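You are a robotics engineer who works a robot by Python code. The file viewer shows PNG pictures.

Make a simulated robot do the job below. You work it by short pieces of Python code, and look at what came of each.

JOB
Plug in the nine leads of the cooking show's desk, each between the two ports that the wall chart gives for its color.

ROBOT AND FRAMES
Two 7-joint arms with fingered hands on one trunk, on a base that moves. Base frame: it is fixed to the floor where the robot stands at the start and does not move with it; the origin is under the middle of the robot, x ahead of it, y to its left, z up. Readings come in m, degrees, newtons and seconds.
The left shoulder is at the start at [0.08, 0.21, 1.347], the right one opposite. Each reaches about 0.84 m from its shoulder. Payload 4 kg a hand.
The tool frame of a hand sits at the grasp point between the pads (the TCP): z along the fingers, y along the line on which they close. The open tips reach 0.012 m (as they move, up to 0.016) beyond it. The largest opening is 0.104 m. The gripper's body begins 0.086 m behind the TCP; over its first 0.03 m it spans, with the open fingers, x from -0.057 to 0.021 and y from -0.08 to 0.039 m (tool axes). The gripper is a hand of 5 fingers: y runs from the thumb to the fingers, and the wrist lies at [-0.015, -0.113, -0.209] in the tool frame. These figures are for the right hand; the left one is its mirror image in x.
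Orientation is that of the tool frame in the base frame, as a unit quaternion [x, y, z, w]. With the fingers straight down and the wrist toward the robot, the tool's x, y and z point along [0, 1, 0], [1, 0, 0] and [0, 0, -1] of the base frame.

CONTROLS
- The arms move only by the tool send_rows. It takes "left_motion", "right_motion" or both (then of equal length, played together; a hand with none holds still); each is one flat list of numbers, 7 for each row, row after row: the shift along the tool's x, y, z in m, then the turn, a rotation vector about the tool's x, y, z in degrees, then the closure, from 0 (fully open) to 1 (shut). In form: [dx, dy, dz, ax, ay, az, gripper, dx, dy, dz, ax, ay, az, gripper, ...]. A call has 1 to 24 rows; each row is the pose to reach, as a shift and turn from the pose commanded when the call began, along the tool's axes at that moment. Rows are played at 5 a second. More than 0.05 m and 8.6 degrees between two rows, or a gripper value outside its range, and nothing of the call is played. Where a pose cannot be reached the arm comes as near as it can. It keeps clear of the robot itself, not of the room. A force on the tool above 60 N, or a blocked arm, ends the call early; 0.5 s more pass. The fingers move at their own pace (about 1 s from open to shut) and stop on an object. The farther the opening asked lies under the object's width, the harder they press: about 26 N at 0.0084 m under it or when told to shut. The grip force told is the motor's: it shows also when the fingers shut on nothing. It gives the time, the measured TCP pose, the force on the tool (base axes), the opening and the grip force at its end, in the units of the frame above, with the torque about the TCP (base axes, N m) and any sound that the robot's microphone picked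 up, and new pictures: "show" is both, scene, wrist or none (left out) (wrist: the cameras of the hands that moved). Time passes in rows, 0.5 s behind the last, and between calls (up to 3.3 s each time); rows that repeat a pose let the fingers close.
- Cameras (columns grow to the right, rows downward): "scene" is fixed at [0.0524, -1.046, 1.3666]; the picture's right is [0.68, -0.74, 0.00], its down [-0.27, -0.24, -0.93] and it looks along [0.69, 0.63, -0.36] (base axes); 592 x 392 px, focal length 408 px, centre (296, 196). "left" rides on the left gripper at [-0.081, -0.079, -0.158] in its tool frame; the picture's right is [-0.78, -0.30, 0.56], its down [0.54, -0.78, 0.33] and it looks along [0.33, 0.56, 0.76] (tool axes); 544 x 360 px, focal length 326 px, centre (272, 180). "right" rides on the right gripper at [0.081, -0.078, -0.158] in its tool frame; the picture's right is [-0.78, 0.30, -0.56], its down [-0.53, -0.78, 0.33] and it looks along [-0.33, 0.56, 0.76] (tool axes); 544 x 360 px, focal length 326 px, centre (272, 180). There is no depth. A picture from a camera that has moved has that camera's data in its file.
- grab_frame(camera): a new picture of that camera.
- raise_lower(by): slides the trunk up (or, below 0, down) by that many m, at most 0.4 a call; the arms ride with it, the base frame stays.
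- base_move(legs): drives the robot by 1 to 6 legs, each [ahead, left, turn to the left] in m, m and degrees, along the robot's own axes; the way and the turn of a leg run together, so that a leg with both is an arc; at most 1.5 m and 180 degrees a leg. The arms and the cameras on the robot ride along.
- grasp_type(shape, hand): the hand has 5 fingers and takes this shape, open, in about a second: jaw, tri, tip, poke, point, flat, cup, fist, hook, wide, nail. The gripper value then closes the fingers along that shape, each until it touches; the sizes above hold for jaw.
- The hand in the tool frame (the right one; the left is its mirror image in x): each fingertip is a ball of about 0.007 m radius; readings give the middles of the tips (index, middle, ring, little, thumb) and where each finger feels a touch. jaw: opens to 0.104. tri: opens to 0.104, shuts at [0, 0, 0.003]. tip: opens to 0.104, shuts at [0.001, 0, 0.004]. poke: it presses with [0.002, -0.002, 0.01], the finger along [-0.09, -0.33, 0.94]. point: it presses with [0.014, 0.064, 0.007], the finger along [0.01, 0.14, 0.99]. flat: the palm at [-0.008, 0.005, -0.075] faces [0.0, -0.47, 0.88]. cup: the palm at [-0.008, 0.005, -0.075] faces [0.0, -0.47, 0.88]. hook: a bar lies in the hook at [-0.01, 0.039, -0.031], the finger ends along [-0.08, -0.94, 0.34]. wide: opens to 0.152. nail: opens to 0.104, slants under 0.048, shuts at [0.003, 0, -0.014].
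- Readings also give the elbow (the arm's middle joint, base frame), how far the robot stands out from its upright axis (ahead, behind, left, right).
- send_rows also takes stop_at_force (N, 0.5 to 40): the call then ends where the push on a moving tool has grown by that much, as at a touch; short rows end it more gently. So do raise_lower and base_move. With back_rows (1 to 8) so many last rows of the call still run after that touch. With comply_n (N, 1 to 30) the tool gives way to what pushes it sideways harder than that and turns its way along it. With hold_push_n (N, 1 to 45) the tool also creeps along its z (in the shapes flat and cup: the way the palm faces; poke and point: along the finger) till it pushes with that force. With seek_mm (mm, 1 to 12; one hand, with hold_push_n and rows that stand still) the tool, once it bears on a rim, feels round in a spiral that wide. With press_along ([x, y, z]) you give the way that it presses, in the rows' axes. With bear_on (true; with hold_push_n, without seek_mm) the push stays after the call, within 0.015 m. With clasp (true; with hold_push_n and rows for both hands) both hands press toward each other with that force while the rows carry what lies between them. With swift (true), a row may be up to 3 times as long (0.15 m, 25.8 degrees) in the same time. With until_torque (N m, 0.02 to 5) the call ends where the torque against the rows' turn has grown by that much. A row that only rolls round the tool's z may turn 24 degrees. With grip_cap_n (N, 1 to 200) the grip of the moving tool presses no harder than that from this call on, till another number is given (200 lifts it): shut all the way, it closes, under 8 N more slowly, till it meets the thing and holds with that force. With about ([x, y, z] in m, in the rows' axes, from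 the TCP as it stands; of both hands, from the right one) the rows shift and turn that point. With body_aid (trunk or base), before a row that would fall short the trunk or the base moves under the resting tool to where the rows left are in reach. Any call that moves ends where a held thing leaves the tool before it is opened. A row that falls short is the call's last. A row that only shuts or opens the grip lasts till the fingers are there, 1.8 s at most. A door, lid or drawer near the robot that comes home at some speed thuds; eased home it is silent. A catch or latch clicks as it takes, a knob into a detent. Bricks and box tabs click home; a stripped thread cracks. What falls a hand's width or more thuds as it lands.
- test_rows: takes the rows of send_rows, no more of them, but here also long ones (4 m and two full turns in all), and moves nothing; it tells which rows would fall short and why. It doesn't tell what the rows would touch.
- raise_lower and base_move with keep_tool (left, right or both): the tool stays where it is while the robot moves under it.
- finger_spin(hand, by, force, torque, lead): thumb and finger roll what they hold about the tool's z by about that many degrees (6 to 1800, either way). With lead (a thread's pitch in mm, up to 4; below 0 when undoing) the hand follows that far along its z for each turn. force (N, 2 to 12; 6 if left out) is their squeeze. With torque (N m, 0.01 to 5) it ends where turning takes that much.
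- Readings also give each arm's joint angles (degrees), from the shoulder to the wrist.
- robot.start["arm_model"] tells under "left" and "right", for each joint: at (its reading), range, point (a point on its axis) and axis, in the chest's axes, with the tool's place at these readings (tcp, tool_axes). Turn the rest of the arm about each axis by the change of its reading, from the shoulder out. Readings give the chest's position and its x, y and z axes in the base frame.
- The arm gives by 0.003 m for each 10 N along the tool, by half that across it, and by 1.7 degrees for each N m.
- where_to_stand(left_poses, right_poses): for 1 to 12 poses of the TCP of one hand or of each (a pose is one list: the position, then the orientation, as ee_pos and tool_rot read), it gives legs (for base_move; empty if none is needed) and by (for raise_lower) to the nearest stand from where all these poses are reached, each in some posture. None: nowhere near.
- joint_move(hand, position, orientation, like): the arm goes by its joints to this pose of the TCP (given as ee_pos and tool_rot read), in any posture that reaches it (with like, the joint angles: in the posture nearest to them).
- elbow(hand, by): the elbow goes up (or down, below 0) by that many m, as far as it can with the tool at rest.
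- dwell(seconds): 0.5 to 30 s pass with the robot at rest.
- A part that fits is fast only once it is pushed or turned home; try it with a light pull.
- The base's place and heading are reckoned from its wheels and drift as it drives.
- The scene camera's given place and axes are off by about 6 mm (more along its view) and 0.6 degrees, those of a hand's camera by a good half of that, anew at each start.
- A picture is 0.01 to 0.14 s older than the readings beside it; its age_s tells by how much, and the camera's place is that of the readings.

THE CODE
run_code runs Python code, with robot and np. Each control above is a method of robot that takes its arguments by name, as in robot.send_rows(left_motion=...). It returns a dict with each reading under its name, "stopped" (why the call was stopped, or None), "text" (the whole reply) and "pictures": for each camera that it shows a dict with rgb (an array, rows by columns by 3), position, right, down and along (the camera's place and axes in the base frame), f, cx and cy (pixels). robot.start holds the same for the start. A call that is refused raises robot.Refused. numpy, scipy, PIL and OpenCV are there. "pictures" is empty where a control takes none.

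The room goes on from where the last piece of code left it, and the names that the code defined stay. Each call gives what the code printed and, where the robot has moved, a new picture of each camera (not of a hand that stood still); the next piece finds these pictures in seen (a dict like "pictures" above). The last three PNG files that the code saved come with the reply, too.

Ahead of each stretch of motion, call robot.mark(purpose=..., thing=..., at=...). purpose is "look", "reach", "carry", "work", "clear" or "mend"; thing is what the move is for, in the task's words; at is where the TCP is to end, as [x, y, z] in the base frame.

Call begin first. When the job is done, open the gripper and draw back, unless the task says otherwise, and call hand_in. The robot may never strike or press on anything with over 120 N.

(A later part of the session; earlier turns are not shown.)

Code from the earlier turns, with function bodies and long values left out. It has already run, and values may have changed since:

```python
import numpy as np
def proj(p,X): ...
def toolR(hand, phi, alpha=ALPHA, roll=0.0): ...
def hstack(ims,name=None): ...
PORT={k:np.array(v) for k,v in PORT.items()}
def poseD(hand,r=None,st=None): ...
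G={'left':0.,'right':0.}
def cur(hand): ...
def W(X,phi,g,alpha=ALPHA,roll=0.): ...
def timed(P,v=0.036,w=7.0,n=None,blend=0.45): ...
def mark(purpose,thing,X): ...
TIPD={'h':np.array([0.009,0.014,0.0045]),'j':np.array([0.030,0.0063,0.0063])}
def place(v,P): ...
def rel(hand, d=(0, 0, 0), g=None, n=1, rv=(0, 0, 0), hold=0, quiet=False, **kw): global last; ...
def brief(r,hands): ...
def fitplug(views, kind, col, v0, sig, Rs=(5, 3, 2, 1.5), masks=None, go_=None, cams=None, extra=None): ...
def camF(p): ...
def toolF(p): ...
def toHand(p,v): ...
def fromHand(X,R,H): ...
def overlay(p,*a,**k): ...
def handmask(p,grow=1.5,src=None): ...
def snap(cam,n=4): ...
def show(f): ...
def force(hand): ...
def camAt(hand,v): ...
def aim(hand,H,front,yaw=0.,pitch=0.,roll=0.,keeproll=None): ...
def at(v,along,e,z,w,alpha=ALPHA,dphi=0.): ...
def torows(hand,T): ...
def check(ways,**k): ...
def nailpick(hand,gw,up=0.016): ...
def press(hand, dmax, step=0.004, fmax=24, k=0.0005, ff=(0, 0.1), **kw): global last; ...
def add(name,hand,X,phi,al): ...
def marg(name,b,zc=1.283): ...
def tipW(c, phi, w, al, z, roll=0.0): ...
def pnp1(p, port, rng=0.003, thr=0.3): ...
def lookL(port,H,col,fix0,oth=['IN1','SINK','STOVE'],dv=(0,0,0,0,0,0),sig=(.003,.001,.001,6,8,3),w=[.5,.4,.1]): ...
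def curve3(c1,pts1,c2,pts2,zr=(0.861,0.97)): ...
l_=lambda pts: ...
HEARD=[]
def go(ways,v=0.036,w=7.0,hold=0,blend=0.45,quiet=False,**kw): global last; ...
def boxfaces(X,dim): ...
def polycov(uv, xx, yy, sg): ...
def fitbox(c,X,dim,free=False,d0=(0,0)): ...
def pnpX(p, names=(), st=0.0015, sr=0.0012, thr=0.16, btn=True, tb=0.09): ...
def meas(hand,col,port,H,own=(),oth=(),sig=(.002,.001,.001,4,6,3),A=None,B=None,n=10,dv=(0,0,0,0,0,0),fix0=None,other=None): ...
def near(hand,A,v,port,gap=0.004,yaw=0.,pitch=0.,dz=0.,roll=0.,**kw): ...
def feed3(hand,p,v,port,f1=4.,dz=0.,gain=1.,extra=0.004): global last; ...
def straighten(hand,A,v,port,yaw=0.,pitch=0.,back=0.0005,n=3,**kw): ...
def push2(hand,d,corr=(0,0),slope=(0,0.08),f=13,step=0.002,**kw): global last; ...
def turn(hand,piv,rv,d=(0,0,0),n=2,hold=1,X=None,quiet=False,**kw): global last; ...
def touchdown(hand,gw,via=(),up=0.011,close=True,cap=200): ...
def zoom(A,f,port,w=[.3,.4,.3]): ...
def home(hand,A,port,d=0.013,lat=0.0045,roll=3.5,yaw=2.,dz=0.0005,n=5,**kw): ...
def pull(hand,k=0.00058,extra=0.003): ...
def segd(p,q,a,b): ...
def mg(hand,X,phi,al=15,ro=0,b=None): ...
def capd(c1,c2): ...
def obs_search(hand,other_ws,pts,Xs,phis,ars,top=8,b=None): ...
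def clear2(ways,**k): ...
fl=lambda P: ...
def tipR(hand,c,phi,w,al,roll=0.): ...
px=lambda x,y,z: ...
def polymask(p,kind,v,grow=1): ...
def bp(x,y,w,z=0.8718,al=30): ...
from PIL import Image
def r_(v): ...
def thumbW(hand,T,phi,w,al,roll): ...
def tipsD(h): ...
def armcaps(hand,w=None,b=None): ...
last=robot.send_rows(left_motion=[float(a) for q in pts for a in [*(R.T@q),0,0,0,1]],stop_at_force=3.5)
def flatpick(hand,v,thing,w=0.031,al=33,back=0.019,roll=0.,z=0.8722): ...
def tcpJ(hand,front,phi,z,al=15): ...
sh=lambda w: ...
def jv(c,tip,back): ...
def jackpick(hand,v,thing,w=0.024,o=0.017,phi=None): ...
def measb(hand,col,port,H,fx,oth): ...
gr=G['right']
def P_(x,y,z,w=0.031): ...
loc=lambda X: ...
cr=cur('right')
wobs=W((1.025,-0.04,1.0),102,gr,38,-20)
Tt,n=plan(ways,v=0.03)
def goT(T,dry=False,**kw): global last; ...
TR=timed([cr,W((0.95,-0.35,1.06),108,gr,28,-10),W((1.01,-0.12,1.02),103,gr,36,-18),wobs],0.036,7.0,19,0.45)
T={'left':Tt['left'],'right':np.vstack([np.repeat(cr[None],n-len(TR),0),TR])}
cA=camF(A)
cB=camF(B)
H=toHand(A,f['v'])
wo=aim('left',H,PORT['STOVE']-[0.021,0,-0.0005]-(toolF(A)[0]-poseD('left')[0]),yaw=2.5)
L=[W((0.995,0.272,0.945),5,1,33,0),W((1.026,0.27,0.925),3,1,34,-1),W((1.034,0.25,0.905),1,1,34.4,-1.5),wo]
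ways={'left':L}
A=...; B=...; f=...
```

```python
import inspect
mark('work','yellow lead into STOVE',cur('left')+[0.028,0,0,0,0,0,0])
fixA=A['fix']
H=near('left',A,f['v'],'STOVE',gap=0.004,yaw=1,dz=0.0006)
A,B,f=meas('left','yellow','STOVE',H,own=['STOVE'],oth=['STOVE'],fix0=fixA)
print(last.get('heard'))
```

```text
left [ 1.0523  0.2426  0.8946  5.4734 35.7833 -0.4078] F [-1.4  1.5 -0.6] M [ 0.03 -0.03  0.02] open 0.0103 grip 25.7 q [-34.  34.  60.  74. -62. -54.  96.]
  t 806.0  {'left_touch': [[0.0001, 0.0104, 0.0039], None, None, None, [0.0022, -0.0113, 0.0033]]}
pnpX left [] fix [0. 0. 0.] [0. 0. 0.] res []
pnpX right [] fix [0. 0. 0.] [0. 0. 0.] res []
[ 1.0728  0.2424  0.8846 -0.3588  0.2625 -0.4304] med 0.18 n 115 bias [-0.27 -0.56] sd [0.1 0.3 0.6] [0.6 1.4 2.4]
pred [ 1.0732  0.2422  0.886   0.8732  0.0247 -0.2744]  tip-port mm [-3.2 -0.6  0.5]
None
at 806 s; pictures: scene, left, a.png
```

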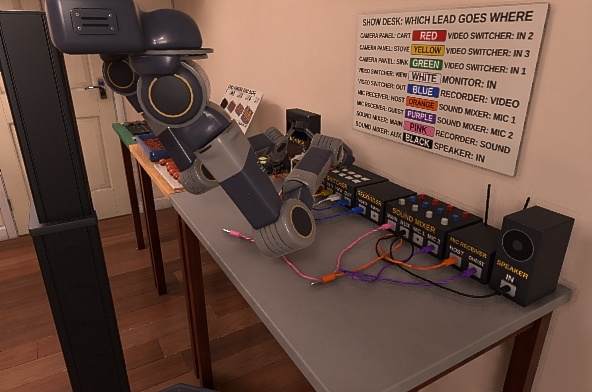

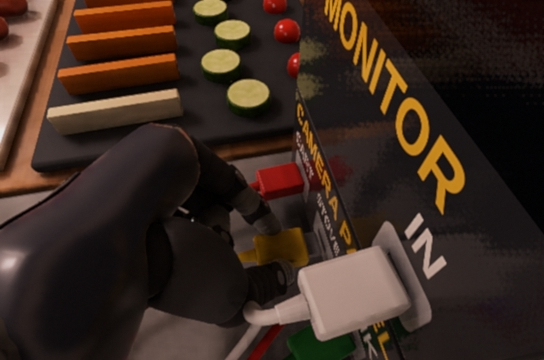

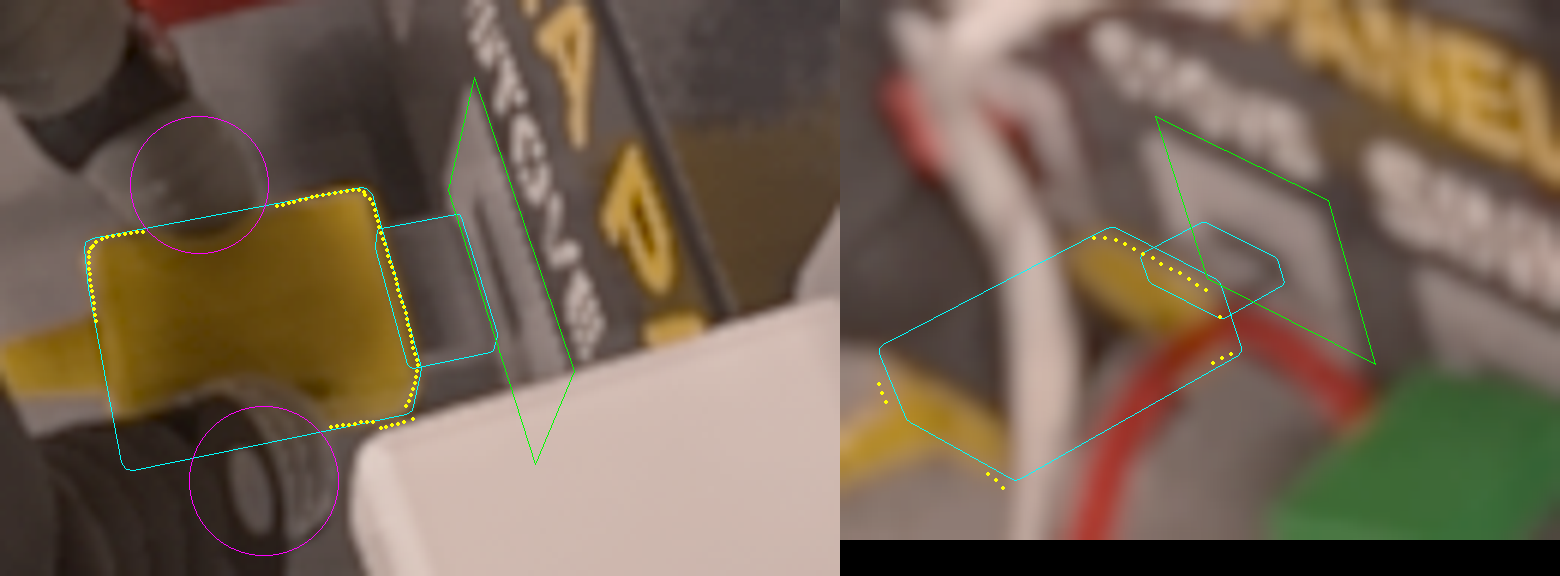

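```python
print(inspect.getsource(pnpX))
A2=dict(A);B2=dict(B)
for thr in (0.3,0.45):
    B2=dict(B);B2.pop('fix',None)
    pnpX(B2,['STOVE'],thr=thr,btn=False)
    B2=dict(B);B2.pop('fix',None)
    pnpX(B2,['STOVE','SINK','IN1','MON'],thr=thr,btn=False)
print(A['fix'],B.get('fix'))
```

```text
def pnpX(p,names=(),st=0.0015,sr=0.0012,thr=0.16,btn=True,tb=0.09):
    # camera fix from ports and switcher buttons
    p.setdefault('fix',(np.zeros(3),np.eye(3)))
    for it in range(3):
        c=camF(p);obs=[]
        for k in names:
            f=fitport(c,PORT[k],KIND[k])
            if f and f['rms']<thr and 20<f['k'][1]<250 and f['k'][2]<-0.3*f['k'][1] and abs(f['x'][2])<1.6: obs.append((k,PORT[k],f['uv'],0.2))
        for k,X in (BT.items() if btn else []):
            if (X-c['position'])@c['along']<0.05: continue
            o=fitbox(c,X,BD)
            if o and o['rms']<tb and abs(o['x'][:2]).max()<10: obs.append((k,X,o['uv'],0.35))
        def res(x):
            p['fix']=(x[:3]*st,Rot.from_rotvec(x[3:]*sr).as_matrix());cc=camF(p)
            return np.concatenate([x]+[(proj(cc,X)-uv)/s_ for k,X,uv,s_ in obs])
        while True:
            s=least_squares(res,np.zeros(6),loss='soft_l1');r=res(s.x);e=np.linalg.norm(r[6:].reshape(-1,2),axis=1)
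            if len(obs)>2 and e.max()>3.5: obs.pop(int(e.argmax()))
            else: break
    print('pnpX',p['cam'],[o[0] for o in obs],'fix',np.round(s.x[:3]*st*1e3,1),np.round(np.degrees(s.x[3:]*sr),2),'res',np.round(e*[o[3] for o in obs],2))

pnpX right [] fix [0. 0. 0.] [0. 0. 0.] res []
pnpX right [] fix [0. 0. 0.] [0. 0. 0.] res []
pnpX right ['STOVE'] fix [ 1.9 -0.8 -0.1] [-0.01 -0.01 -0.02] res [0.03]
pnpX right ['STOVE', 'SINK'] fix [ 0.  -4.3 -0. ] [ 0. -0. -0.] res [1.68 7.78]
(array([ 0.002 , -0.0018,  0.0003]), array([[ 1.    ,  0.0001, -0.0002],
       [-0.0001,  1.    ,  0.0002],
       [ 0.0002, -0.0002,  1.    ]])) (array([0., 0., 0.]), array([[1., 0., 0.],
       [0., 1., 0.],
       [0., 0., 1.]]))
at 806 s; pictures: none, as the robot has not moved
```

```python
B.pop('fix',None);pnpX(B,['STOVE'],thr=0.45,btn=False)
v=fromHand(*toolF(A),H)
f=fitplug([A,B],'h','yellow',v,(.002,.001,.001,4,6,3),masks=[handmask(A),handmask(B,0.8,A)]);show(f)
tip=place(f['v'],np.array([TIPD['h'][0],0,0]));print(np.round((tip-PORT['STOVE'])*1e3,1))
cen=place(f['v'],np.array([0.008,0,0]))
hstack([overlay(A,[('h',f['v'])],center=cen,half=(50,40),s=8,pts=f['pts'][0],ports=['STOVE'],gamma=0.6),overlay(B,[('h',f['v'])],center=cen,half=(36,28),s=11,pts=f['pts'][1],ports=['STOVE'],gamma=0.55)],'a.png')
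```

```text
pnpX right ['STOVE'] fix [ 1.9 -0.8 -0.1] [-0.01 -0.01 -0.02] res [0.03]
[ 1.0727  0.242   0.8857 -0.3086  0.0369 -1.2045] med 0.17 n 121 bias [-0.43 -0.18] sd [0.1 0.3 0.6] [0.6 1.5 2.3]
[-3.3 -1.   1.5]
at 806 s; pictures: a.png
```

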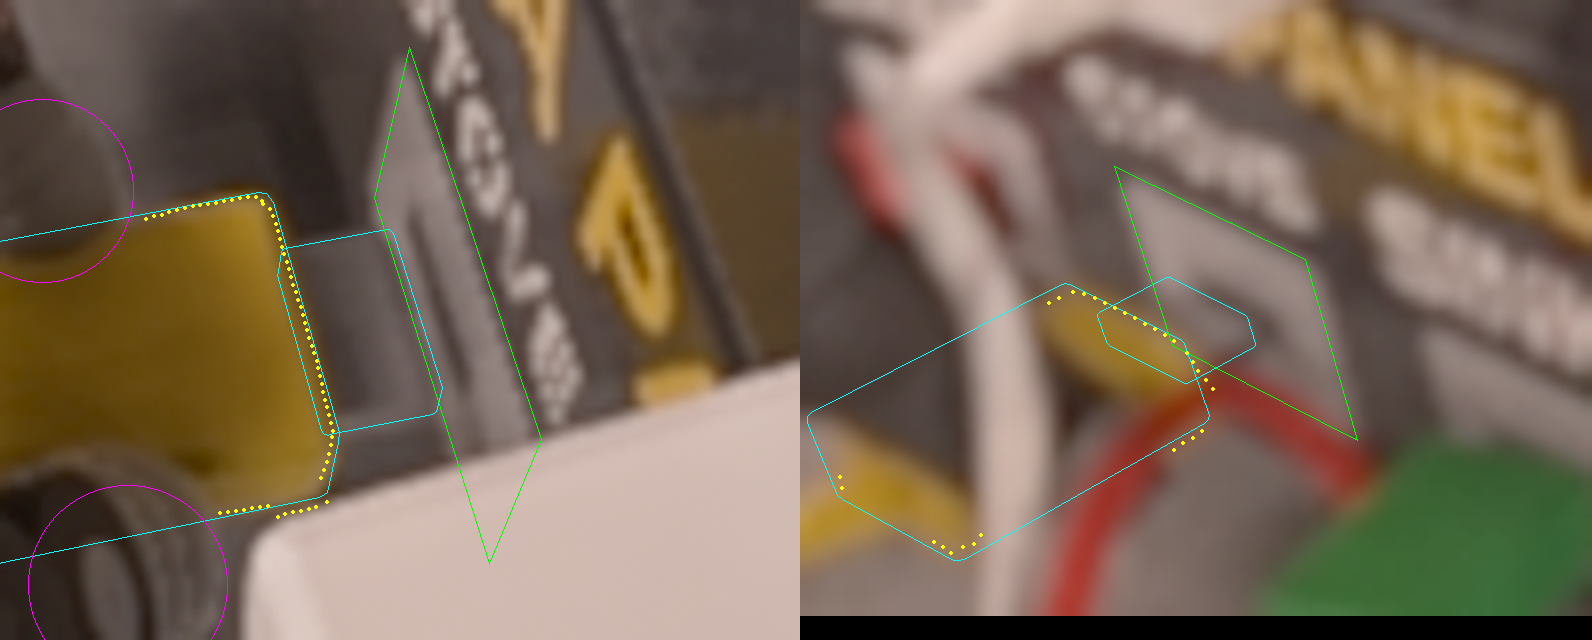

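```python
v=f['v'].copy();v[2]-=0.0004
fixB=B['fix']
H=feed3('left',A,v,'STOVE',f1=2.5,dz=0.0007)
print(last['stopped'],last.get('heard'))
A=snap('left',10);B=snap('right',10);A['fix']=fixA;B['fix']=fixB
v=fromHand(*toolF(A),H)
f=fitplug([A,B],'h','yellow',v,(.002,.001,.001,4,6,3),masks=[handmask(A),handmask(B,0.8,A)]);show(f)
tip=place(f['v'],np.array([TIPD['h'][0],0,0]));print(np.round(v,4),np.round((tip-PORT['STOVE'])*1e3,1))
cen=place(f['v'],np.array([0.008,0,0]))
hstack([overlay(A,[('h',f['v'])],center=cen,half=(50,40),s=8,pts=f['pts'][0],ports=['STOVE'],gamma=0.6),overlay(B,[('h',f['v'])],center=cen,half=(36,28),s=11,pts=f['pts'][1],ports=['STOVE'],gamma=0.55)],'a.png')
```

```text
left [ 1.0551  0.2436  0.8928  5.4383 35.795  -0.5163] F [-0.2 -0.1 -0.9] M [-0.   -0.03  0.  ] open 0.0103 grip 25.9 q [-33.  35.  59.  73. -62. -54.  97.]
  t 807.5 stopped in row 5 (left hand): the force on the tool changed by as much as was asked; the commanded pose now lies on the row's line, as far along as the tool got {'left_touch': [[0.0008, 0.0095, 0.0047], None, None, None, [0.0019, -0.0114, 0.0028]]}
stopped in row 5 (left hand): the force on the tool changed by as much as was asked; the commanded pose now lies on the row's line, as far along as the tool got None
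[ 1.0771  0.2426  0.8834 -1.5994  0.4139 -2.6785] med 0.26 n 121 bias [-0.11  0.  ] sd [0.1 0.3 0.6] [0.6 1.6 2.3]
[ 1.0773  0.2432  0.8832 -0.2776  0.1846 -1.1894] [ 1.1 -0.6 -0.7]
at 808 s; pictures: scene, left, a.png
```

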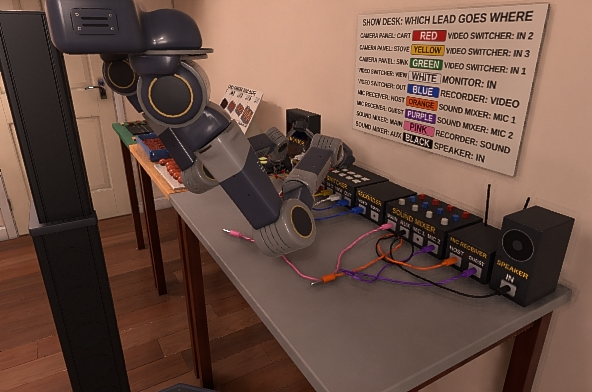

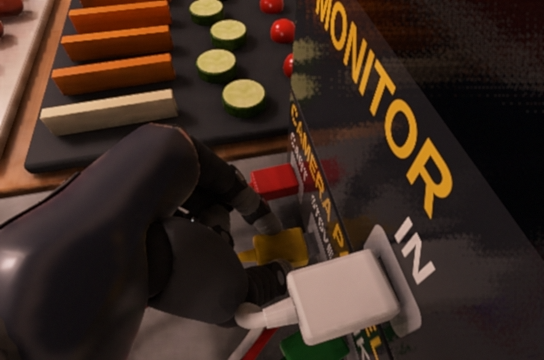

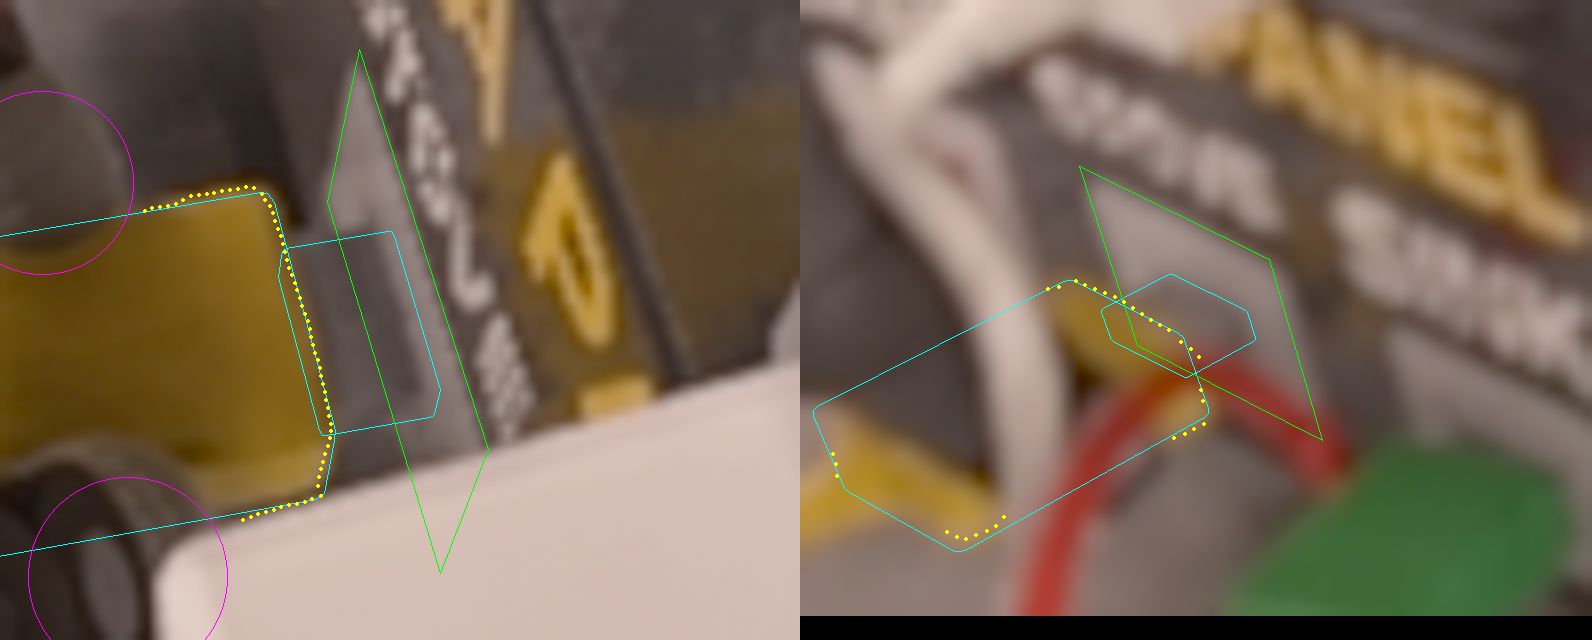

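```python
X,R=poseD('left')
pts=[(0.0015,0.0003,0.0003),(0.003,0.0003,0.0005),(0.0045,0.0003,0.0005),(0.006,0.0003,0.0005)]
last=robot.send_rows(left_motion=[float(a) for q in pts for a in [*(R.T@np.array(q)),0,0,0,G['left']]],stop_at_force=4.);brief(last,['left'])
H=toHand(A,f['v'])
def mz():
    global A,B,f
    A=snap('left',10);B=snap('right',10);A['fix']=fixA;B['fix']=fixB
    v=fromHand(*toolF(A),H)
    f=fitplug([A,B],'h','yellow',v,(.002,.001,.001,4,6,3),masks=[handmask(A),handmask(B,0.8,A)]);show(f)
    tip=place(f['v'],np.array([TIPD['h'][0],0,0]));print(np.round(v,4),np.round((tip-PORT['STOVE'])*1e3,1))
    cen=place(f['v'],np.array([0.008,0,0]))
    hstack([overlay(A,[('h',f['v'])],center=cen,half=(50,40),s=8,pts=f['pts'][0],ports=['STOVE'],gamma=0.6),overlay(B,[('h',f['v'])],center=cen,half=(36,28),s=11,pts=f['pts'][1],ports=['STOVE'],gamma=0.55)],'a.png')
mz()
```

```text
left [ 1.0567  0.2437  0.8922  5.4734 35.7833 -0.4078] F [-1.2  1.3  0. ] M [-0.02 -0.02 -0.01] open 0.0103 grip 26.3 q [-33.  35.  59.  72. -63. -54.  97.]
  t 808.9 stopped in row 4 (left hand): the force on the tool changed by as much as was asked; the commanded pose now lies on the row's line, as far along as the tool got {'left_touch': [[0.0001, 0.0094, 0.0033], None, None, None, [0.0036, -0.0111, 0.004]]}
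[ 1.0775  0.2447  0.8835 -1.2213  0.9883 -1.2528] med 0.18 n 116 bias [-0.3   0.18] sd [0.1 0.2 0.5] [0.6 1.5 2.3]
[ 1.0776  0.2441  0.8837 -1.5364  0.3722 -2.7831] [ 1.4  1.6 -0.5]
at 809 s; pictures: scene, a.png
```

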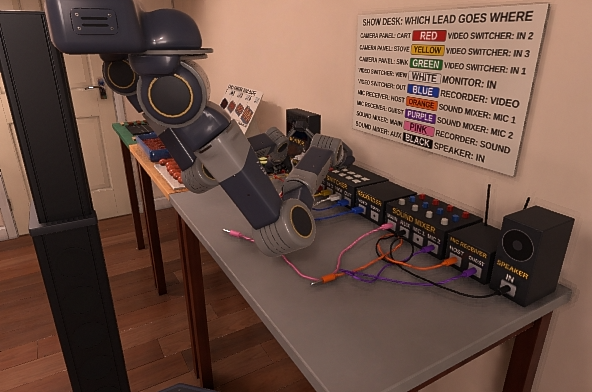

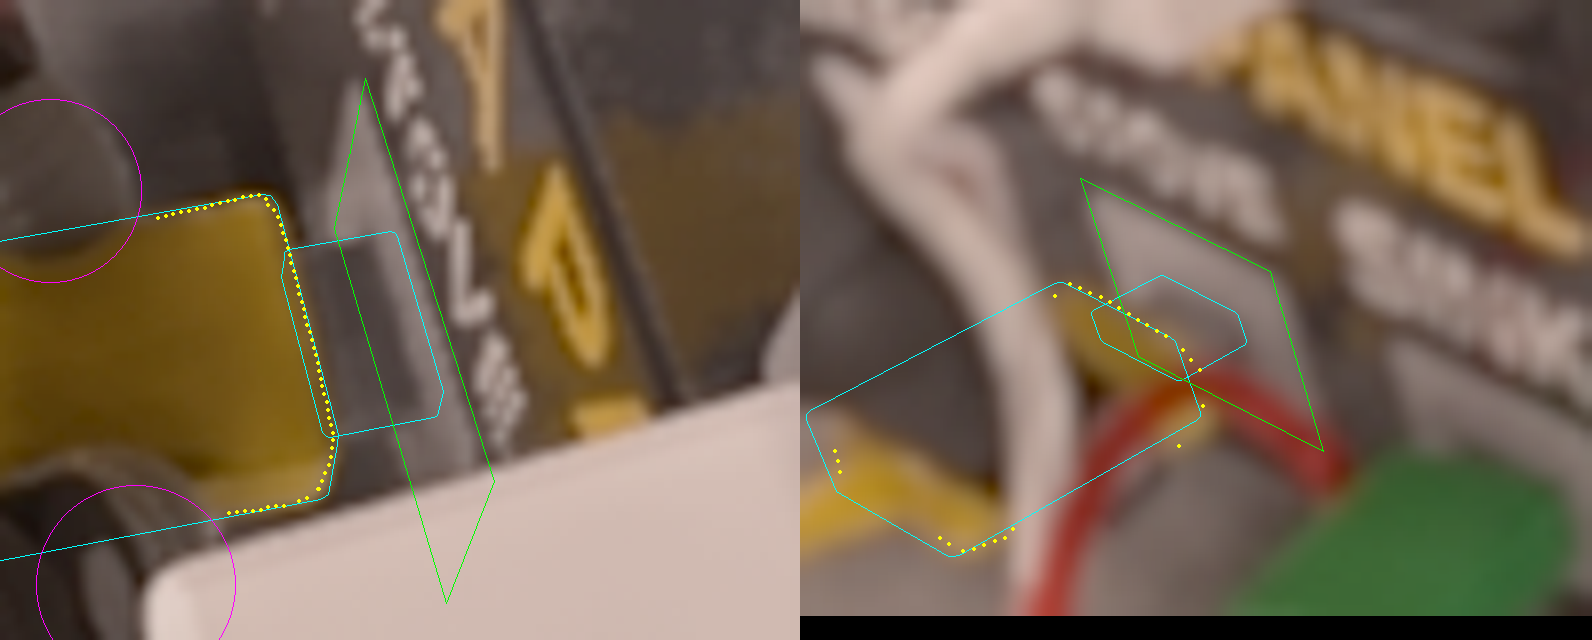

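```python
from PIL import Image
import cv2
def zoom(p,c,h=(30,24),s=14,gamma=0.5):
    uv=proj(camF(p),c);x,y=int(uv[0]),int(uv[1])
    im=p['rgb'][max(0,y-h[1]):y+h[1],max(0,x-h[0]):x+h[0]].astype(float)/255
    im=cv2.resize(im,None,fx=s,fy=s,interpolation=cv2.INTER_CUBIC).clip(0,1)**gamma
    return Image.fromarray((im*255).astype(np.uint8))
A=snap('left',24);B=snap('right',24);A['fix']=fixA;B['fix']=fixB
hstack([zoom(A,PORT['STOVE']),zoom(B,PORT['STOVE'],(24,20),16)],'a.png')
print(force('left'),poseD('left')[0])
```

```text
[-1.248   1.2816  0.    ] [1.0567 0.2437 0.8922]
at 809 s; pictures: a.png
```

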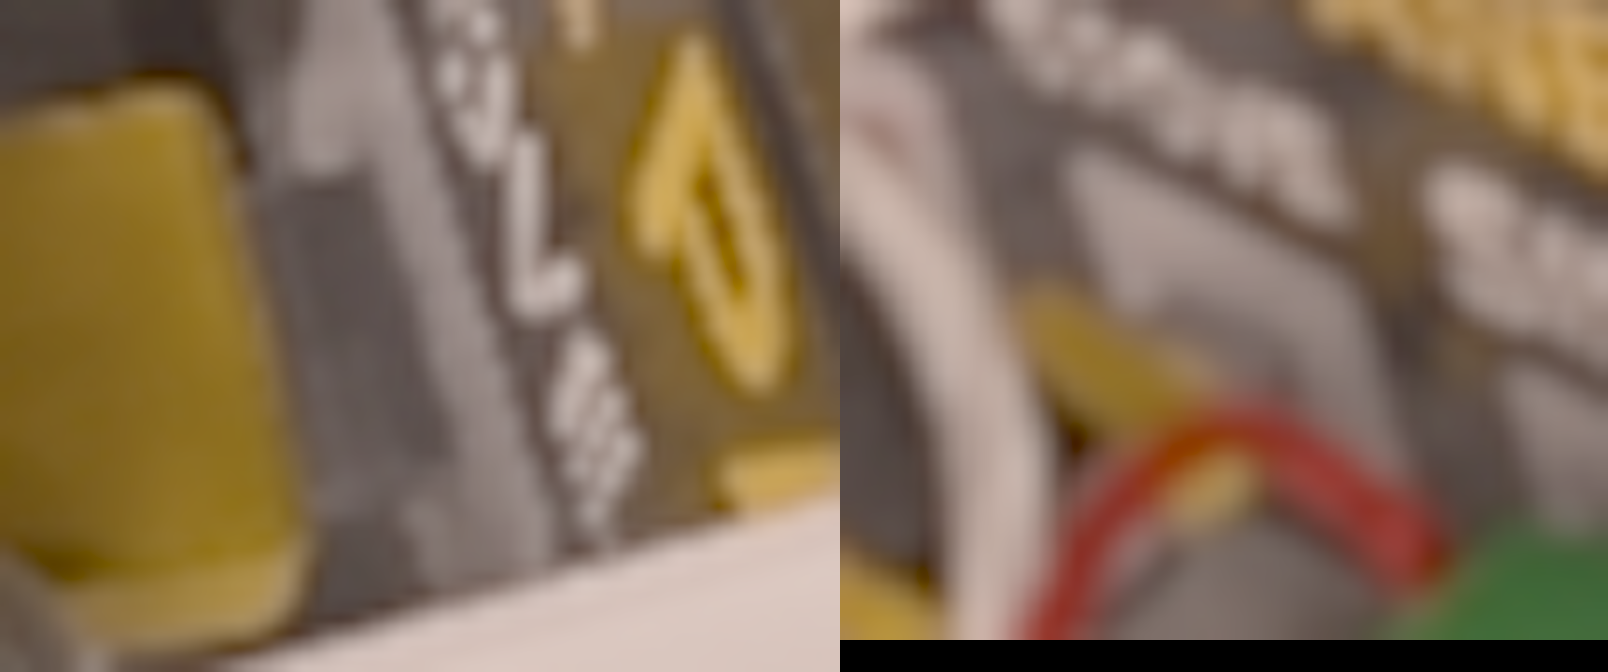

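```python
print(home('left',A,'STOVE',d=0.0145,roll=1.5,dz=0.0003,lat=0.003))
print(last['stopped'],force('left'))
```

```text
left [ 1.0639  0.2433  0.8937  8.169  34.9886 -2.3017] F [-17.    3.5   3. ] M [-0.05 -0.01  0.  ] open 0.0096 grip 26.3 q [-30.  38.  58.  69. -65. -55.  99.]
  t 810.3  {'left_touch': [[0.0005, 0.0113, 0.0037], None, None, None, [0.0067, -0.0093, 0.0018]]}
None
None [-17.037    3.0727   3.    ]
at 810 s; pictures: scene, left
```

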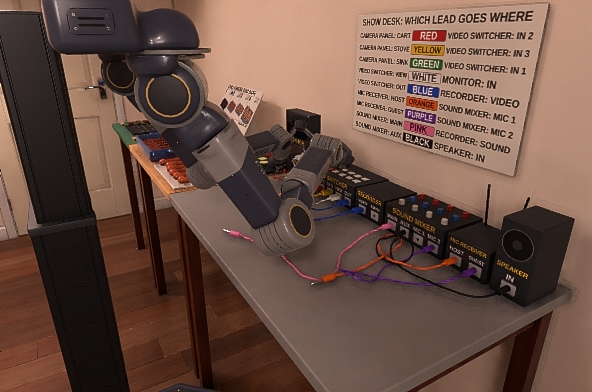

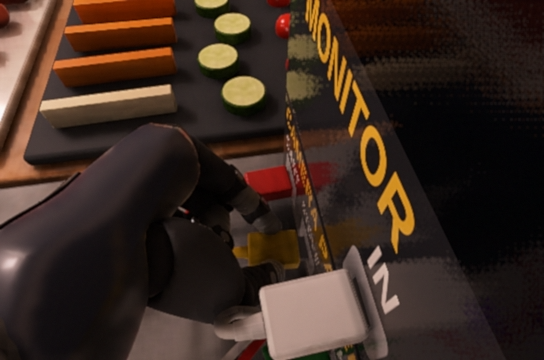

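```python
H=toHand(A,f['v']); mz()
```

```text
[ 1.0795  0.2431  0.8845 -5.4309  1.6093 -2.9939] med 0.11 n 112 bias [-0.38 -0.17] sd [0.1 0.2 0.5] [0.6 1.5 2.3]
[ 1.0834  0.2445  0.8836  1.4084  0.3957 -2.9827] [ 3.4 -0.7  0.5]
at 810 s; pictures: a.png
```

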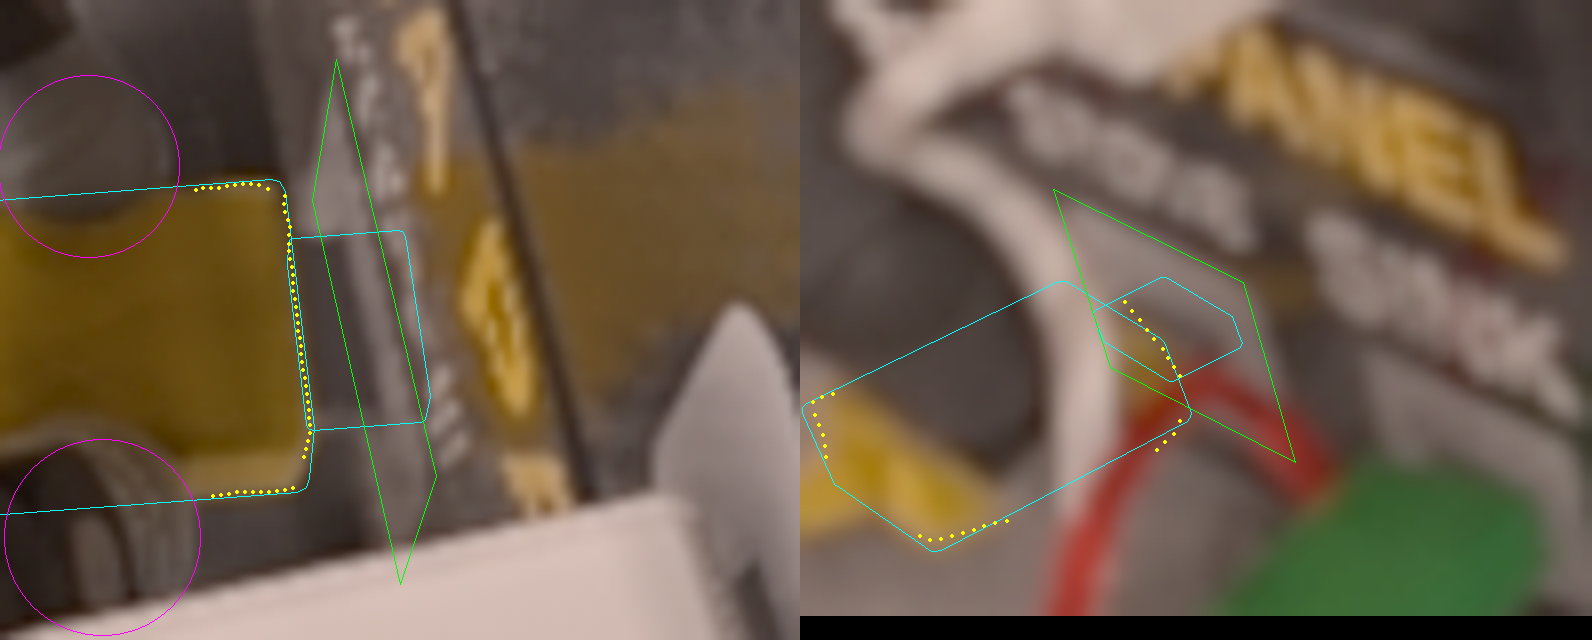

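```python
turn('left',PORT['STOVE'],(-1,0,4),(0.002,-0.002,0.0),n=4,hold=1,X=toolF(A)[0])
print(last.get('heard'),force('left'))
H=toHand(A,f['v']);mz()
```

```text
left [ 1.0651  0.2435  0.8946 11.9876 35.2469 -3.1288] F [-17.9   5.7   3. ] M [-0.03 -0.14 -0.08] open 0.0086 grip 26.3 q [-30.  40.  58.  66. -69. -58. 105.]
  t 811.5  {'left_touch': [[0.0007, 0.0126, 0.0058], None, None, None, [0.0092, -0.0062, 0.0009]]}
None [-18.0514   5.2684   3.    ]
[ 1.0791  0.2427  0.8859 -6.1058  1.5574 -3.5374] med 0.16 n 102 bias [-0.45 -0.15] sd [0.1 0.3 0.6] [0.6 1.7 2.6]
[ 1.0808  0.2424  0.8863 -1.4099  1.9886 -3.7642] [ 3.  -1.2  2. ]
at 812 s; pictures: scene, left, a.png
```

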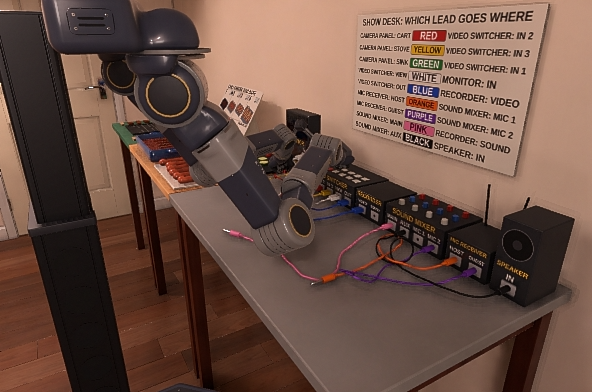

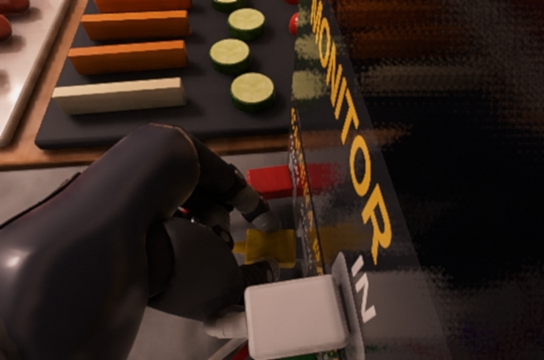

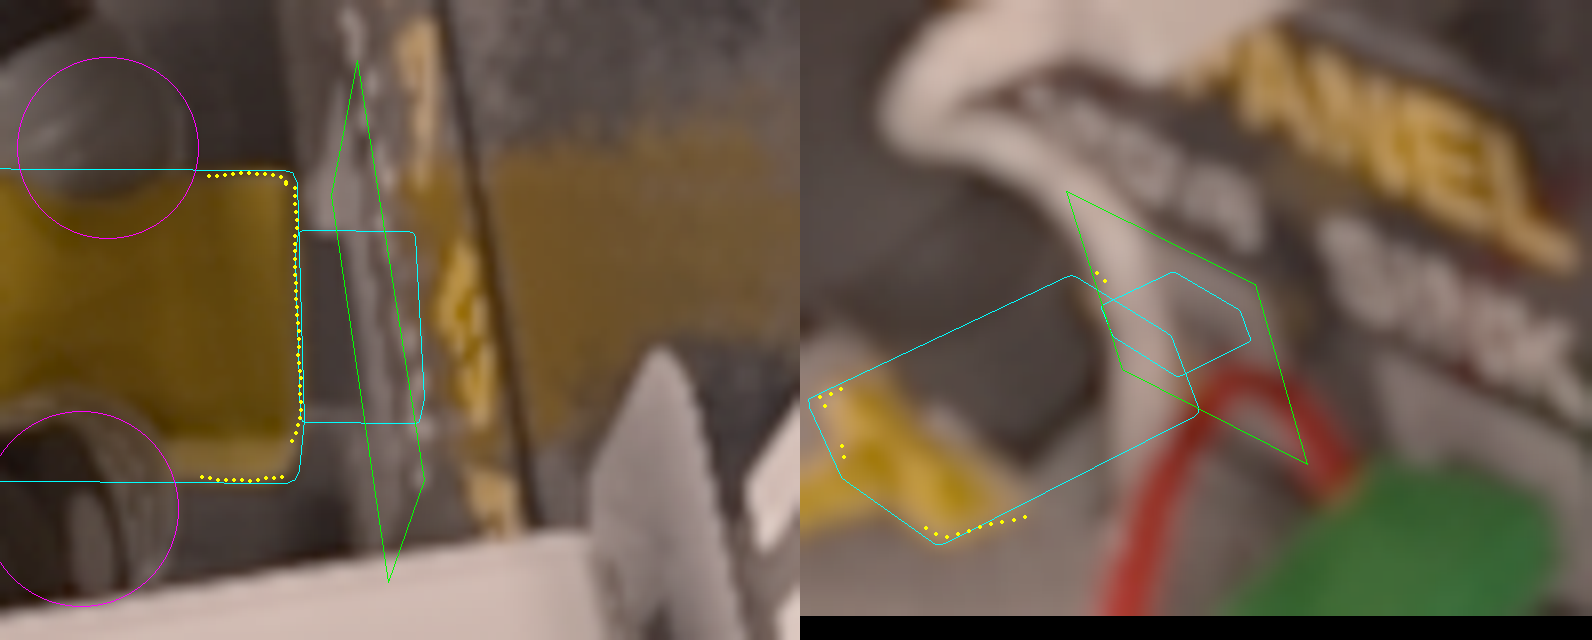

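```python
def big(p,s=2.6,gamma=0.6,box=None):
    im=p['rgb'].astype(float)/255
    if box: im=im[box[1]:box[3],box[0]:box[2]]
    im=cv2.resize(im,None,fx=s,fy=s,interpolation=cv2.INTER_CUBIC).clip(0,1)**gamma
    return Image.fromarray((im*255).astype(np.uint8))
big(B).save('a.png');big(A).save('b.png')
print(np.round(tipsD('left'),4));X,R=poseD('left');print(X,np.round(R,3))
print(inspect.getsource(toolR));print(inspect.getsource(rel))
```

```text
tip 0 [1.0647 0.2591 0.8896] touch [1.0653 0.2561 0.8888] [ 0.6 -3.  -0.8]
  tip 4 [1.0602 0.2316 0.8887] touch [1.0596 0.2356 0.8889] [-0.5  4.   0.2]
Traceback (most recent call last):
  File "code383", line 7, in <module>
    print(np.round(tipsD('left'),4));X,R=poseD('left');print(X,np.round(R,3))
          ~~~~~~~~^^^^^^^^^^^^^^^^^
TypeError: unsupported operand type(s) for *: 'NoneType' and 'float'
at 812 s; pictures: a.png, b.png
```

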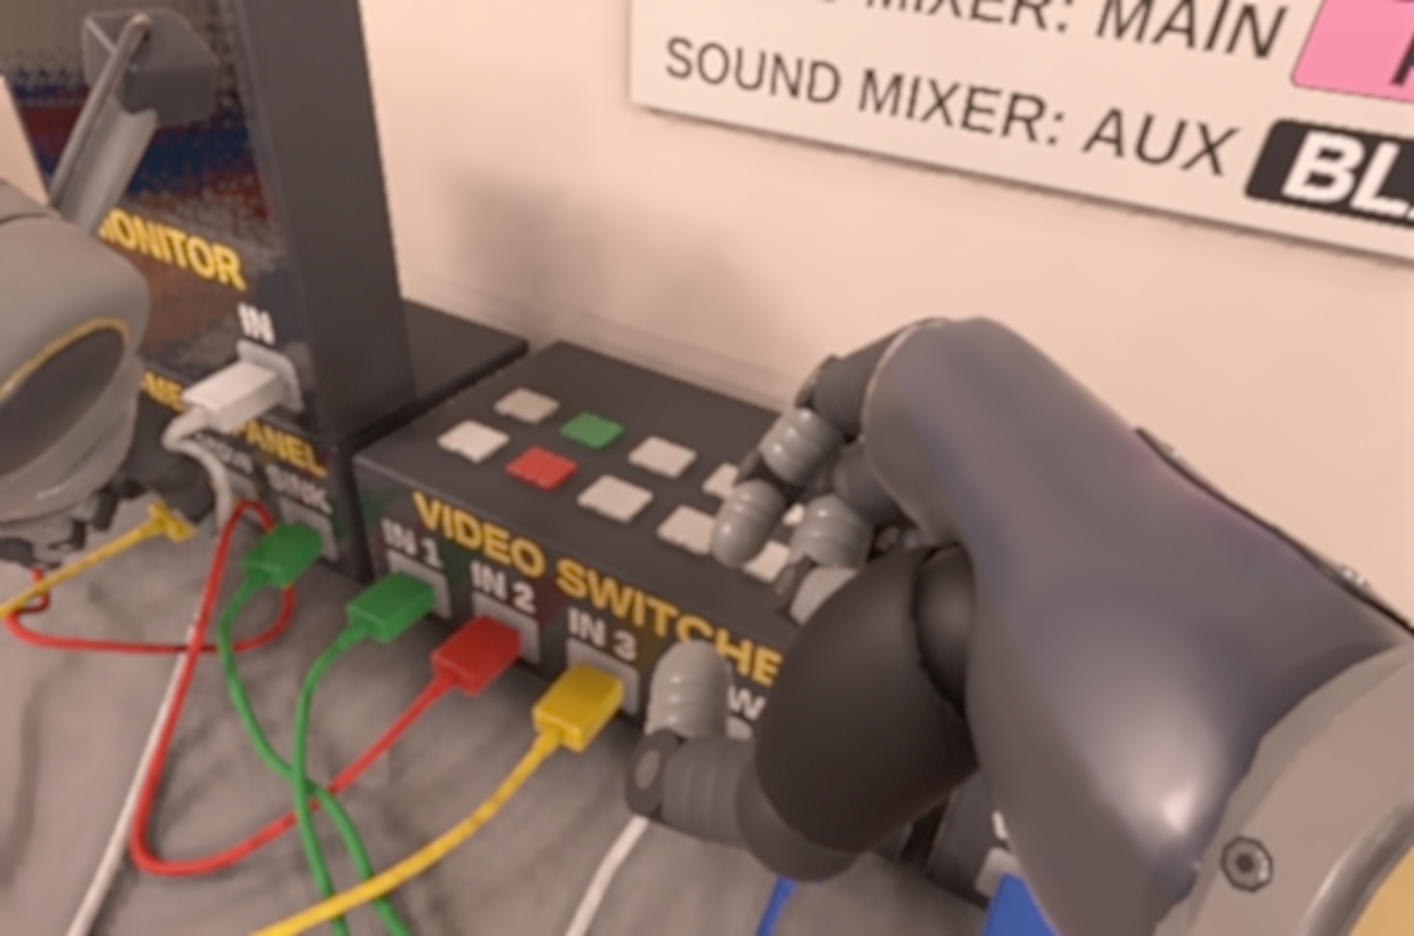

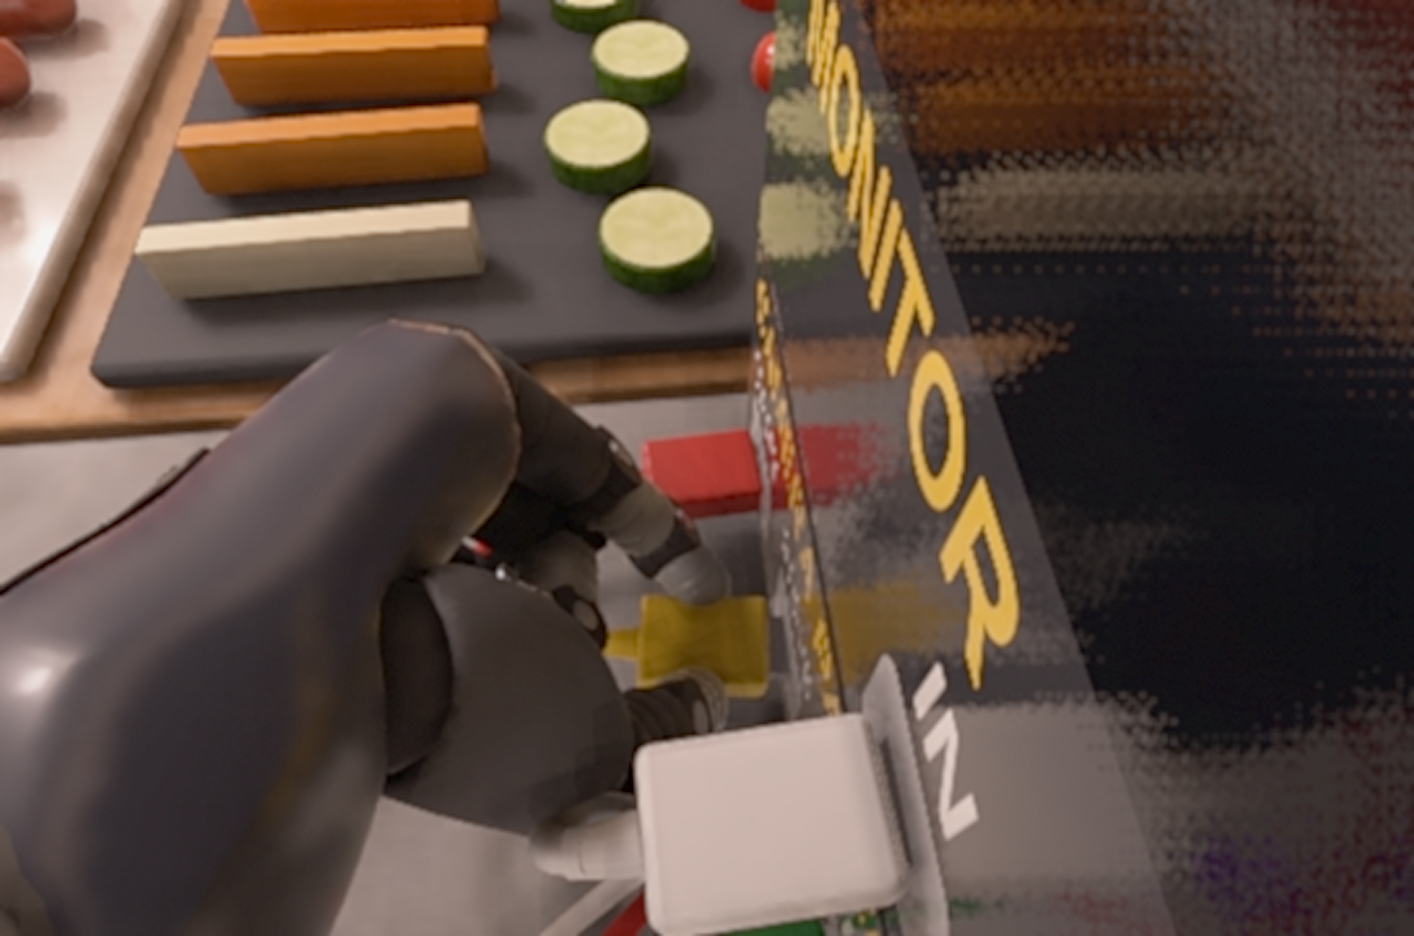

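```python
X,R=poseD('left');print(X,np.round(R,3));print(camF(A)['position'])
print(last['text'])
```

```text
[1.0651 0.2435 0.8946] [[-0.792 -0.207  0.574]
 [-0.2    0.977  0.076]
 [-0.576 -0.055 -0.815]]
[1.0575 0.1735 1.0746]
t: 811.5
left_ee_pos: [1.1068, -0.071, 0.8946]
left_tool_rot: [0.039, 0.952, -0.041, 0.301]
left_wrist_force: [-15.6, 10.5, 3.0]
left_moment: [-0.07, -0.13, -0.08]
left_opening: 0.0086
left_grip_force: 26.3
left_shape: tip
left_fingertips: [[0.0001, 0.0156, 0.005], [0.0092, -0.0024, -0.0584], [0.0245, -0.0035, -0.0649], [0.0368, -0.0058, -0.0699], [0.0097, -0.0102, 0.0011]]
left_touch: [[0.0007, 0.0126, 0.0058], -, -, -, [0.0092, -0.0062, 0.0009]]
left_joint angles: [-29.7, 40.2, 57.9, 66.3, -68.6, -57.6, 104.6]
left_elbow: [0.665, -0.1898, 1.0441]
right_ee_pos: [0.9836, -0.3274, 0.9991]
right_tool_rot: [0.653, 0.668, 0.345, -0.092]
right_wrist_force: [0.1, 0.0, 0.0]
right_moment: [-0.03, -0.01, -0.01]
right_opening: 0.0215
right_grip_force: 0.0
right_shape: nail
right_fingertips: [[0.0015, 0.0177, -0.0124], [-0.0084, -0.0029, -0.0469], [-0.0256, -0.0065, -0.0547], [-0.0373, -0.0089, -0.0609], [0.0024, -0.019, -0.0146]]
right_joint angles: [22.8, 36.6, -60.7, 83.0, 40.8, -34.4, 29.3]
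right_elbow: [0.5407, -0.5662, 1.0339]
left joints allow a turn about the tool's z of: [70.0, -120.0]
trunk travel left (down, up): [-0.655, 0.185]
robot x, y, heading: [0.4127, -0.2164, -17.9]
stands out: [0.628, 0.27, 0.392, 0.365]
chest position: [0.4116, -0.2171, 1.2806]
chest axes: [[0.9516, -0.3073, 0.0006], [0.3073, 0.9516, -0.0007], [-0.0003, 0.0008, 1.0]]
at 812 s; pictures: none, as the robot has not moved
```

```python
mark('mend','yellow lead into STOVE',cur('left')+[-0.007,0,0,0,0,0,0])
turn('left',PORT['STOVE'],(0,0,-2),(-0.008,0.0005,-0.0008),n=3,hold=1,X=toolF(A)[0])
print(last.get('heard'),force('left'));tipsD('left')
mz()
```

```text
left [ 1.0648  0.2437  0.8933 10.2052 35.2157 -3.051 ] F [-6.4  5.8  1.1] M [ 0.05 -0.09  0.03] open 0.0086 grip 26.5 q [-31.  39.  58.  69. -66. -57. 102.]
  t 812.4  {'left_touch': [[0.0002, 0.0137, 0.0048], None, None, None, [0.0067, -0.0066, 0.002]]}
None [-6.5342  5.6846  1.1   ]
  tip 0 [1.0649 0.2593 0.8883] touch [1.065  0.2574 0.8885] [ 0.1 -1.9  0.2]
  tip 4 [1.0611 0.2318 0.888 ] touch [1.0618 0.2361 0.8882] [0.7 4.3 0.2]
[ 1.0798  0.2438  0.8868 -5.1237  3.3325 -3.3733] med 0.11 n 104 bias [-0.3   0.12] sd [0.1 0.3 0.6] [0.7 1.9 2.6]
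[ 1.0797  0.2428  0.8868 -3.363   2.0416 -3.5715] [3.7 0.  3.2]
at 812 s; pictures: scene, a.png
```

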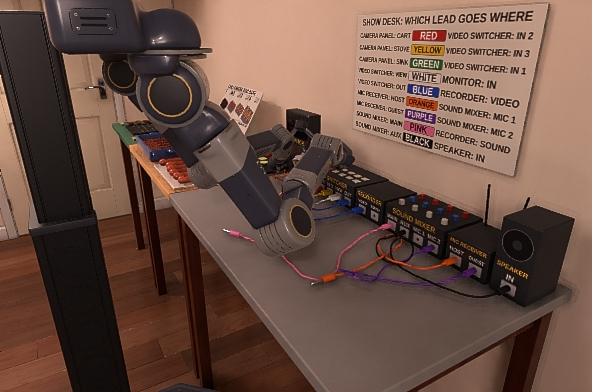

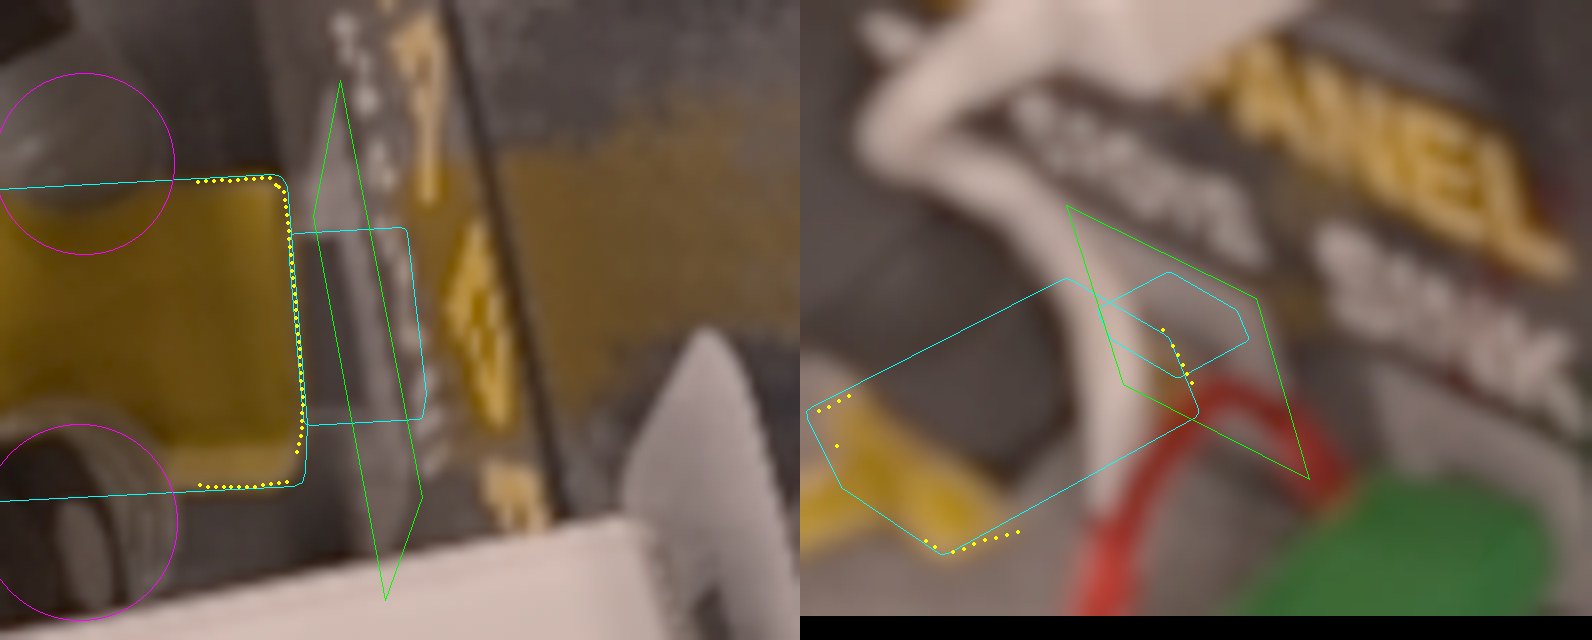

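```python
H=toHand(A,f['v'])
turn('left',toolF(A)[0],(0,0,-6),(-0.005,0.0005,-0.0005),n=3,hold=1,X=toolF(A)[0],grip_cap_n=19)
print(last.get('heard'),force('left'),last['left_fingertips']);tipsD('left')
mz()
```

```text
left [ 1.0602  0.2427  0.8924  3.9819 35.3909 -2.8774] F [-1.   5.   1.1] M [ 0.07 -0.02  0.06] open 0.0086 grip 19.2 q [-32.  36.  59.  73. -59. -54.  93.]
  t 813.7  {'left_touch': [[0.0, 0.0134, 0.0046], None, None, None, [0.0038, -0.0079, 0.0028]]}
None [-1.0719  5.0111  1.1   ] [[0.0001, 0.0156, 0.005], [0.0092, -0.0024, -0.0584], [0.0245, -0.0035, -0.0649], [0.0368, -0.0058, -0.0699], [0.003, -0.0135, 0.0023]]
  tip 0 [1.062  0.2583 0.8875] touch [1.062  0.2561 0.888 ] [ 0.  -2.2  0.5]
  tip 4 [1.0601 0.229  0.8895] touch [1.0593 0.2345 0.8883] [-0.7  5.5 -1.2]
[ 1.0799  0.2437  0.8845  0.1155  1.8738 -3.7755] med 0.17 n 114 bias [-0.24 -0.18] sd [0.1 0.2 0.5] [0.5 1.4 2.4]
[  1.0768   0.2406   0.8851 -11.1579   3.4725  -3.2951] [3.8 0.8 0.7]
at 814 s; pictures: scene, left, a.png
```

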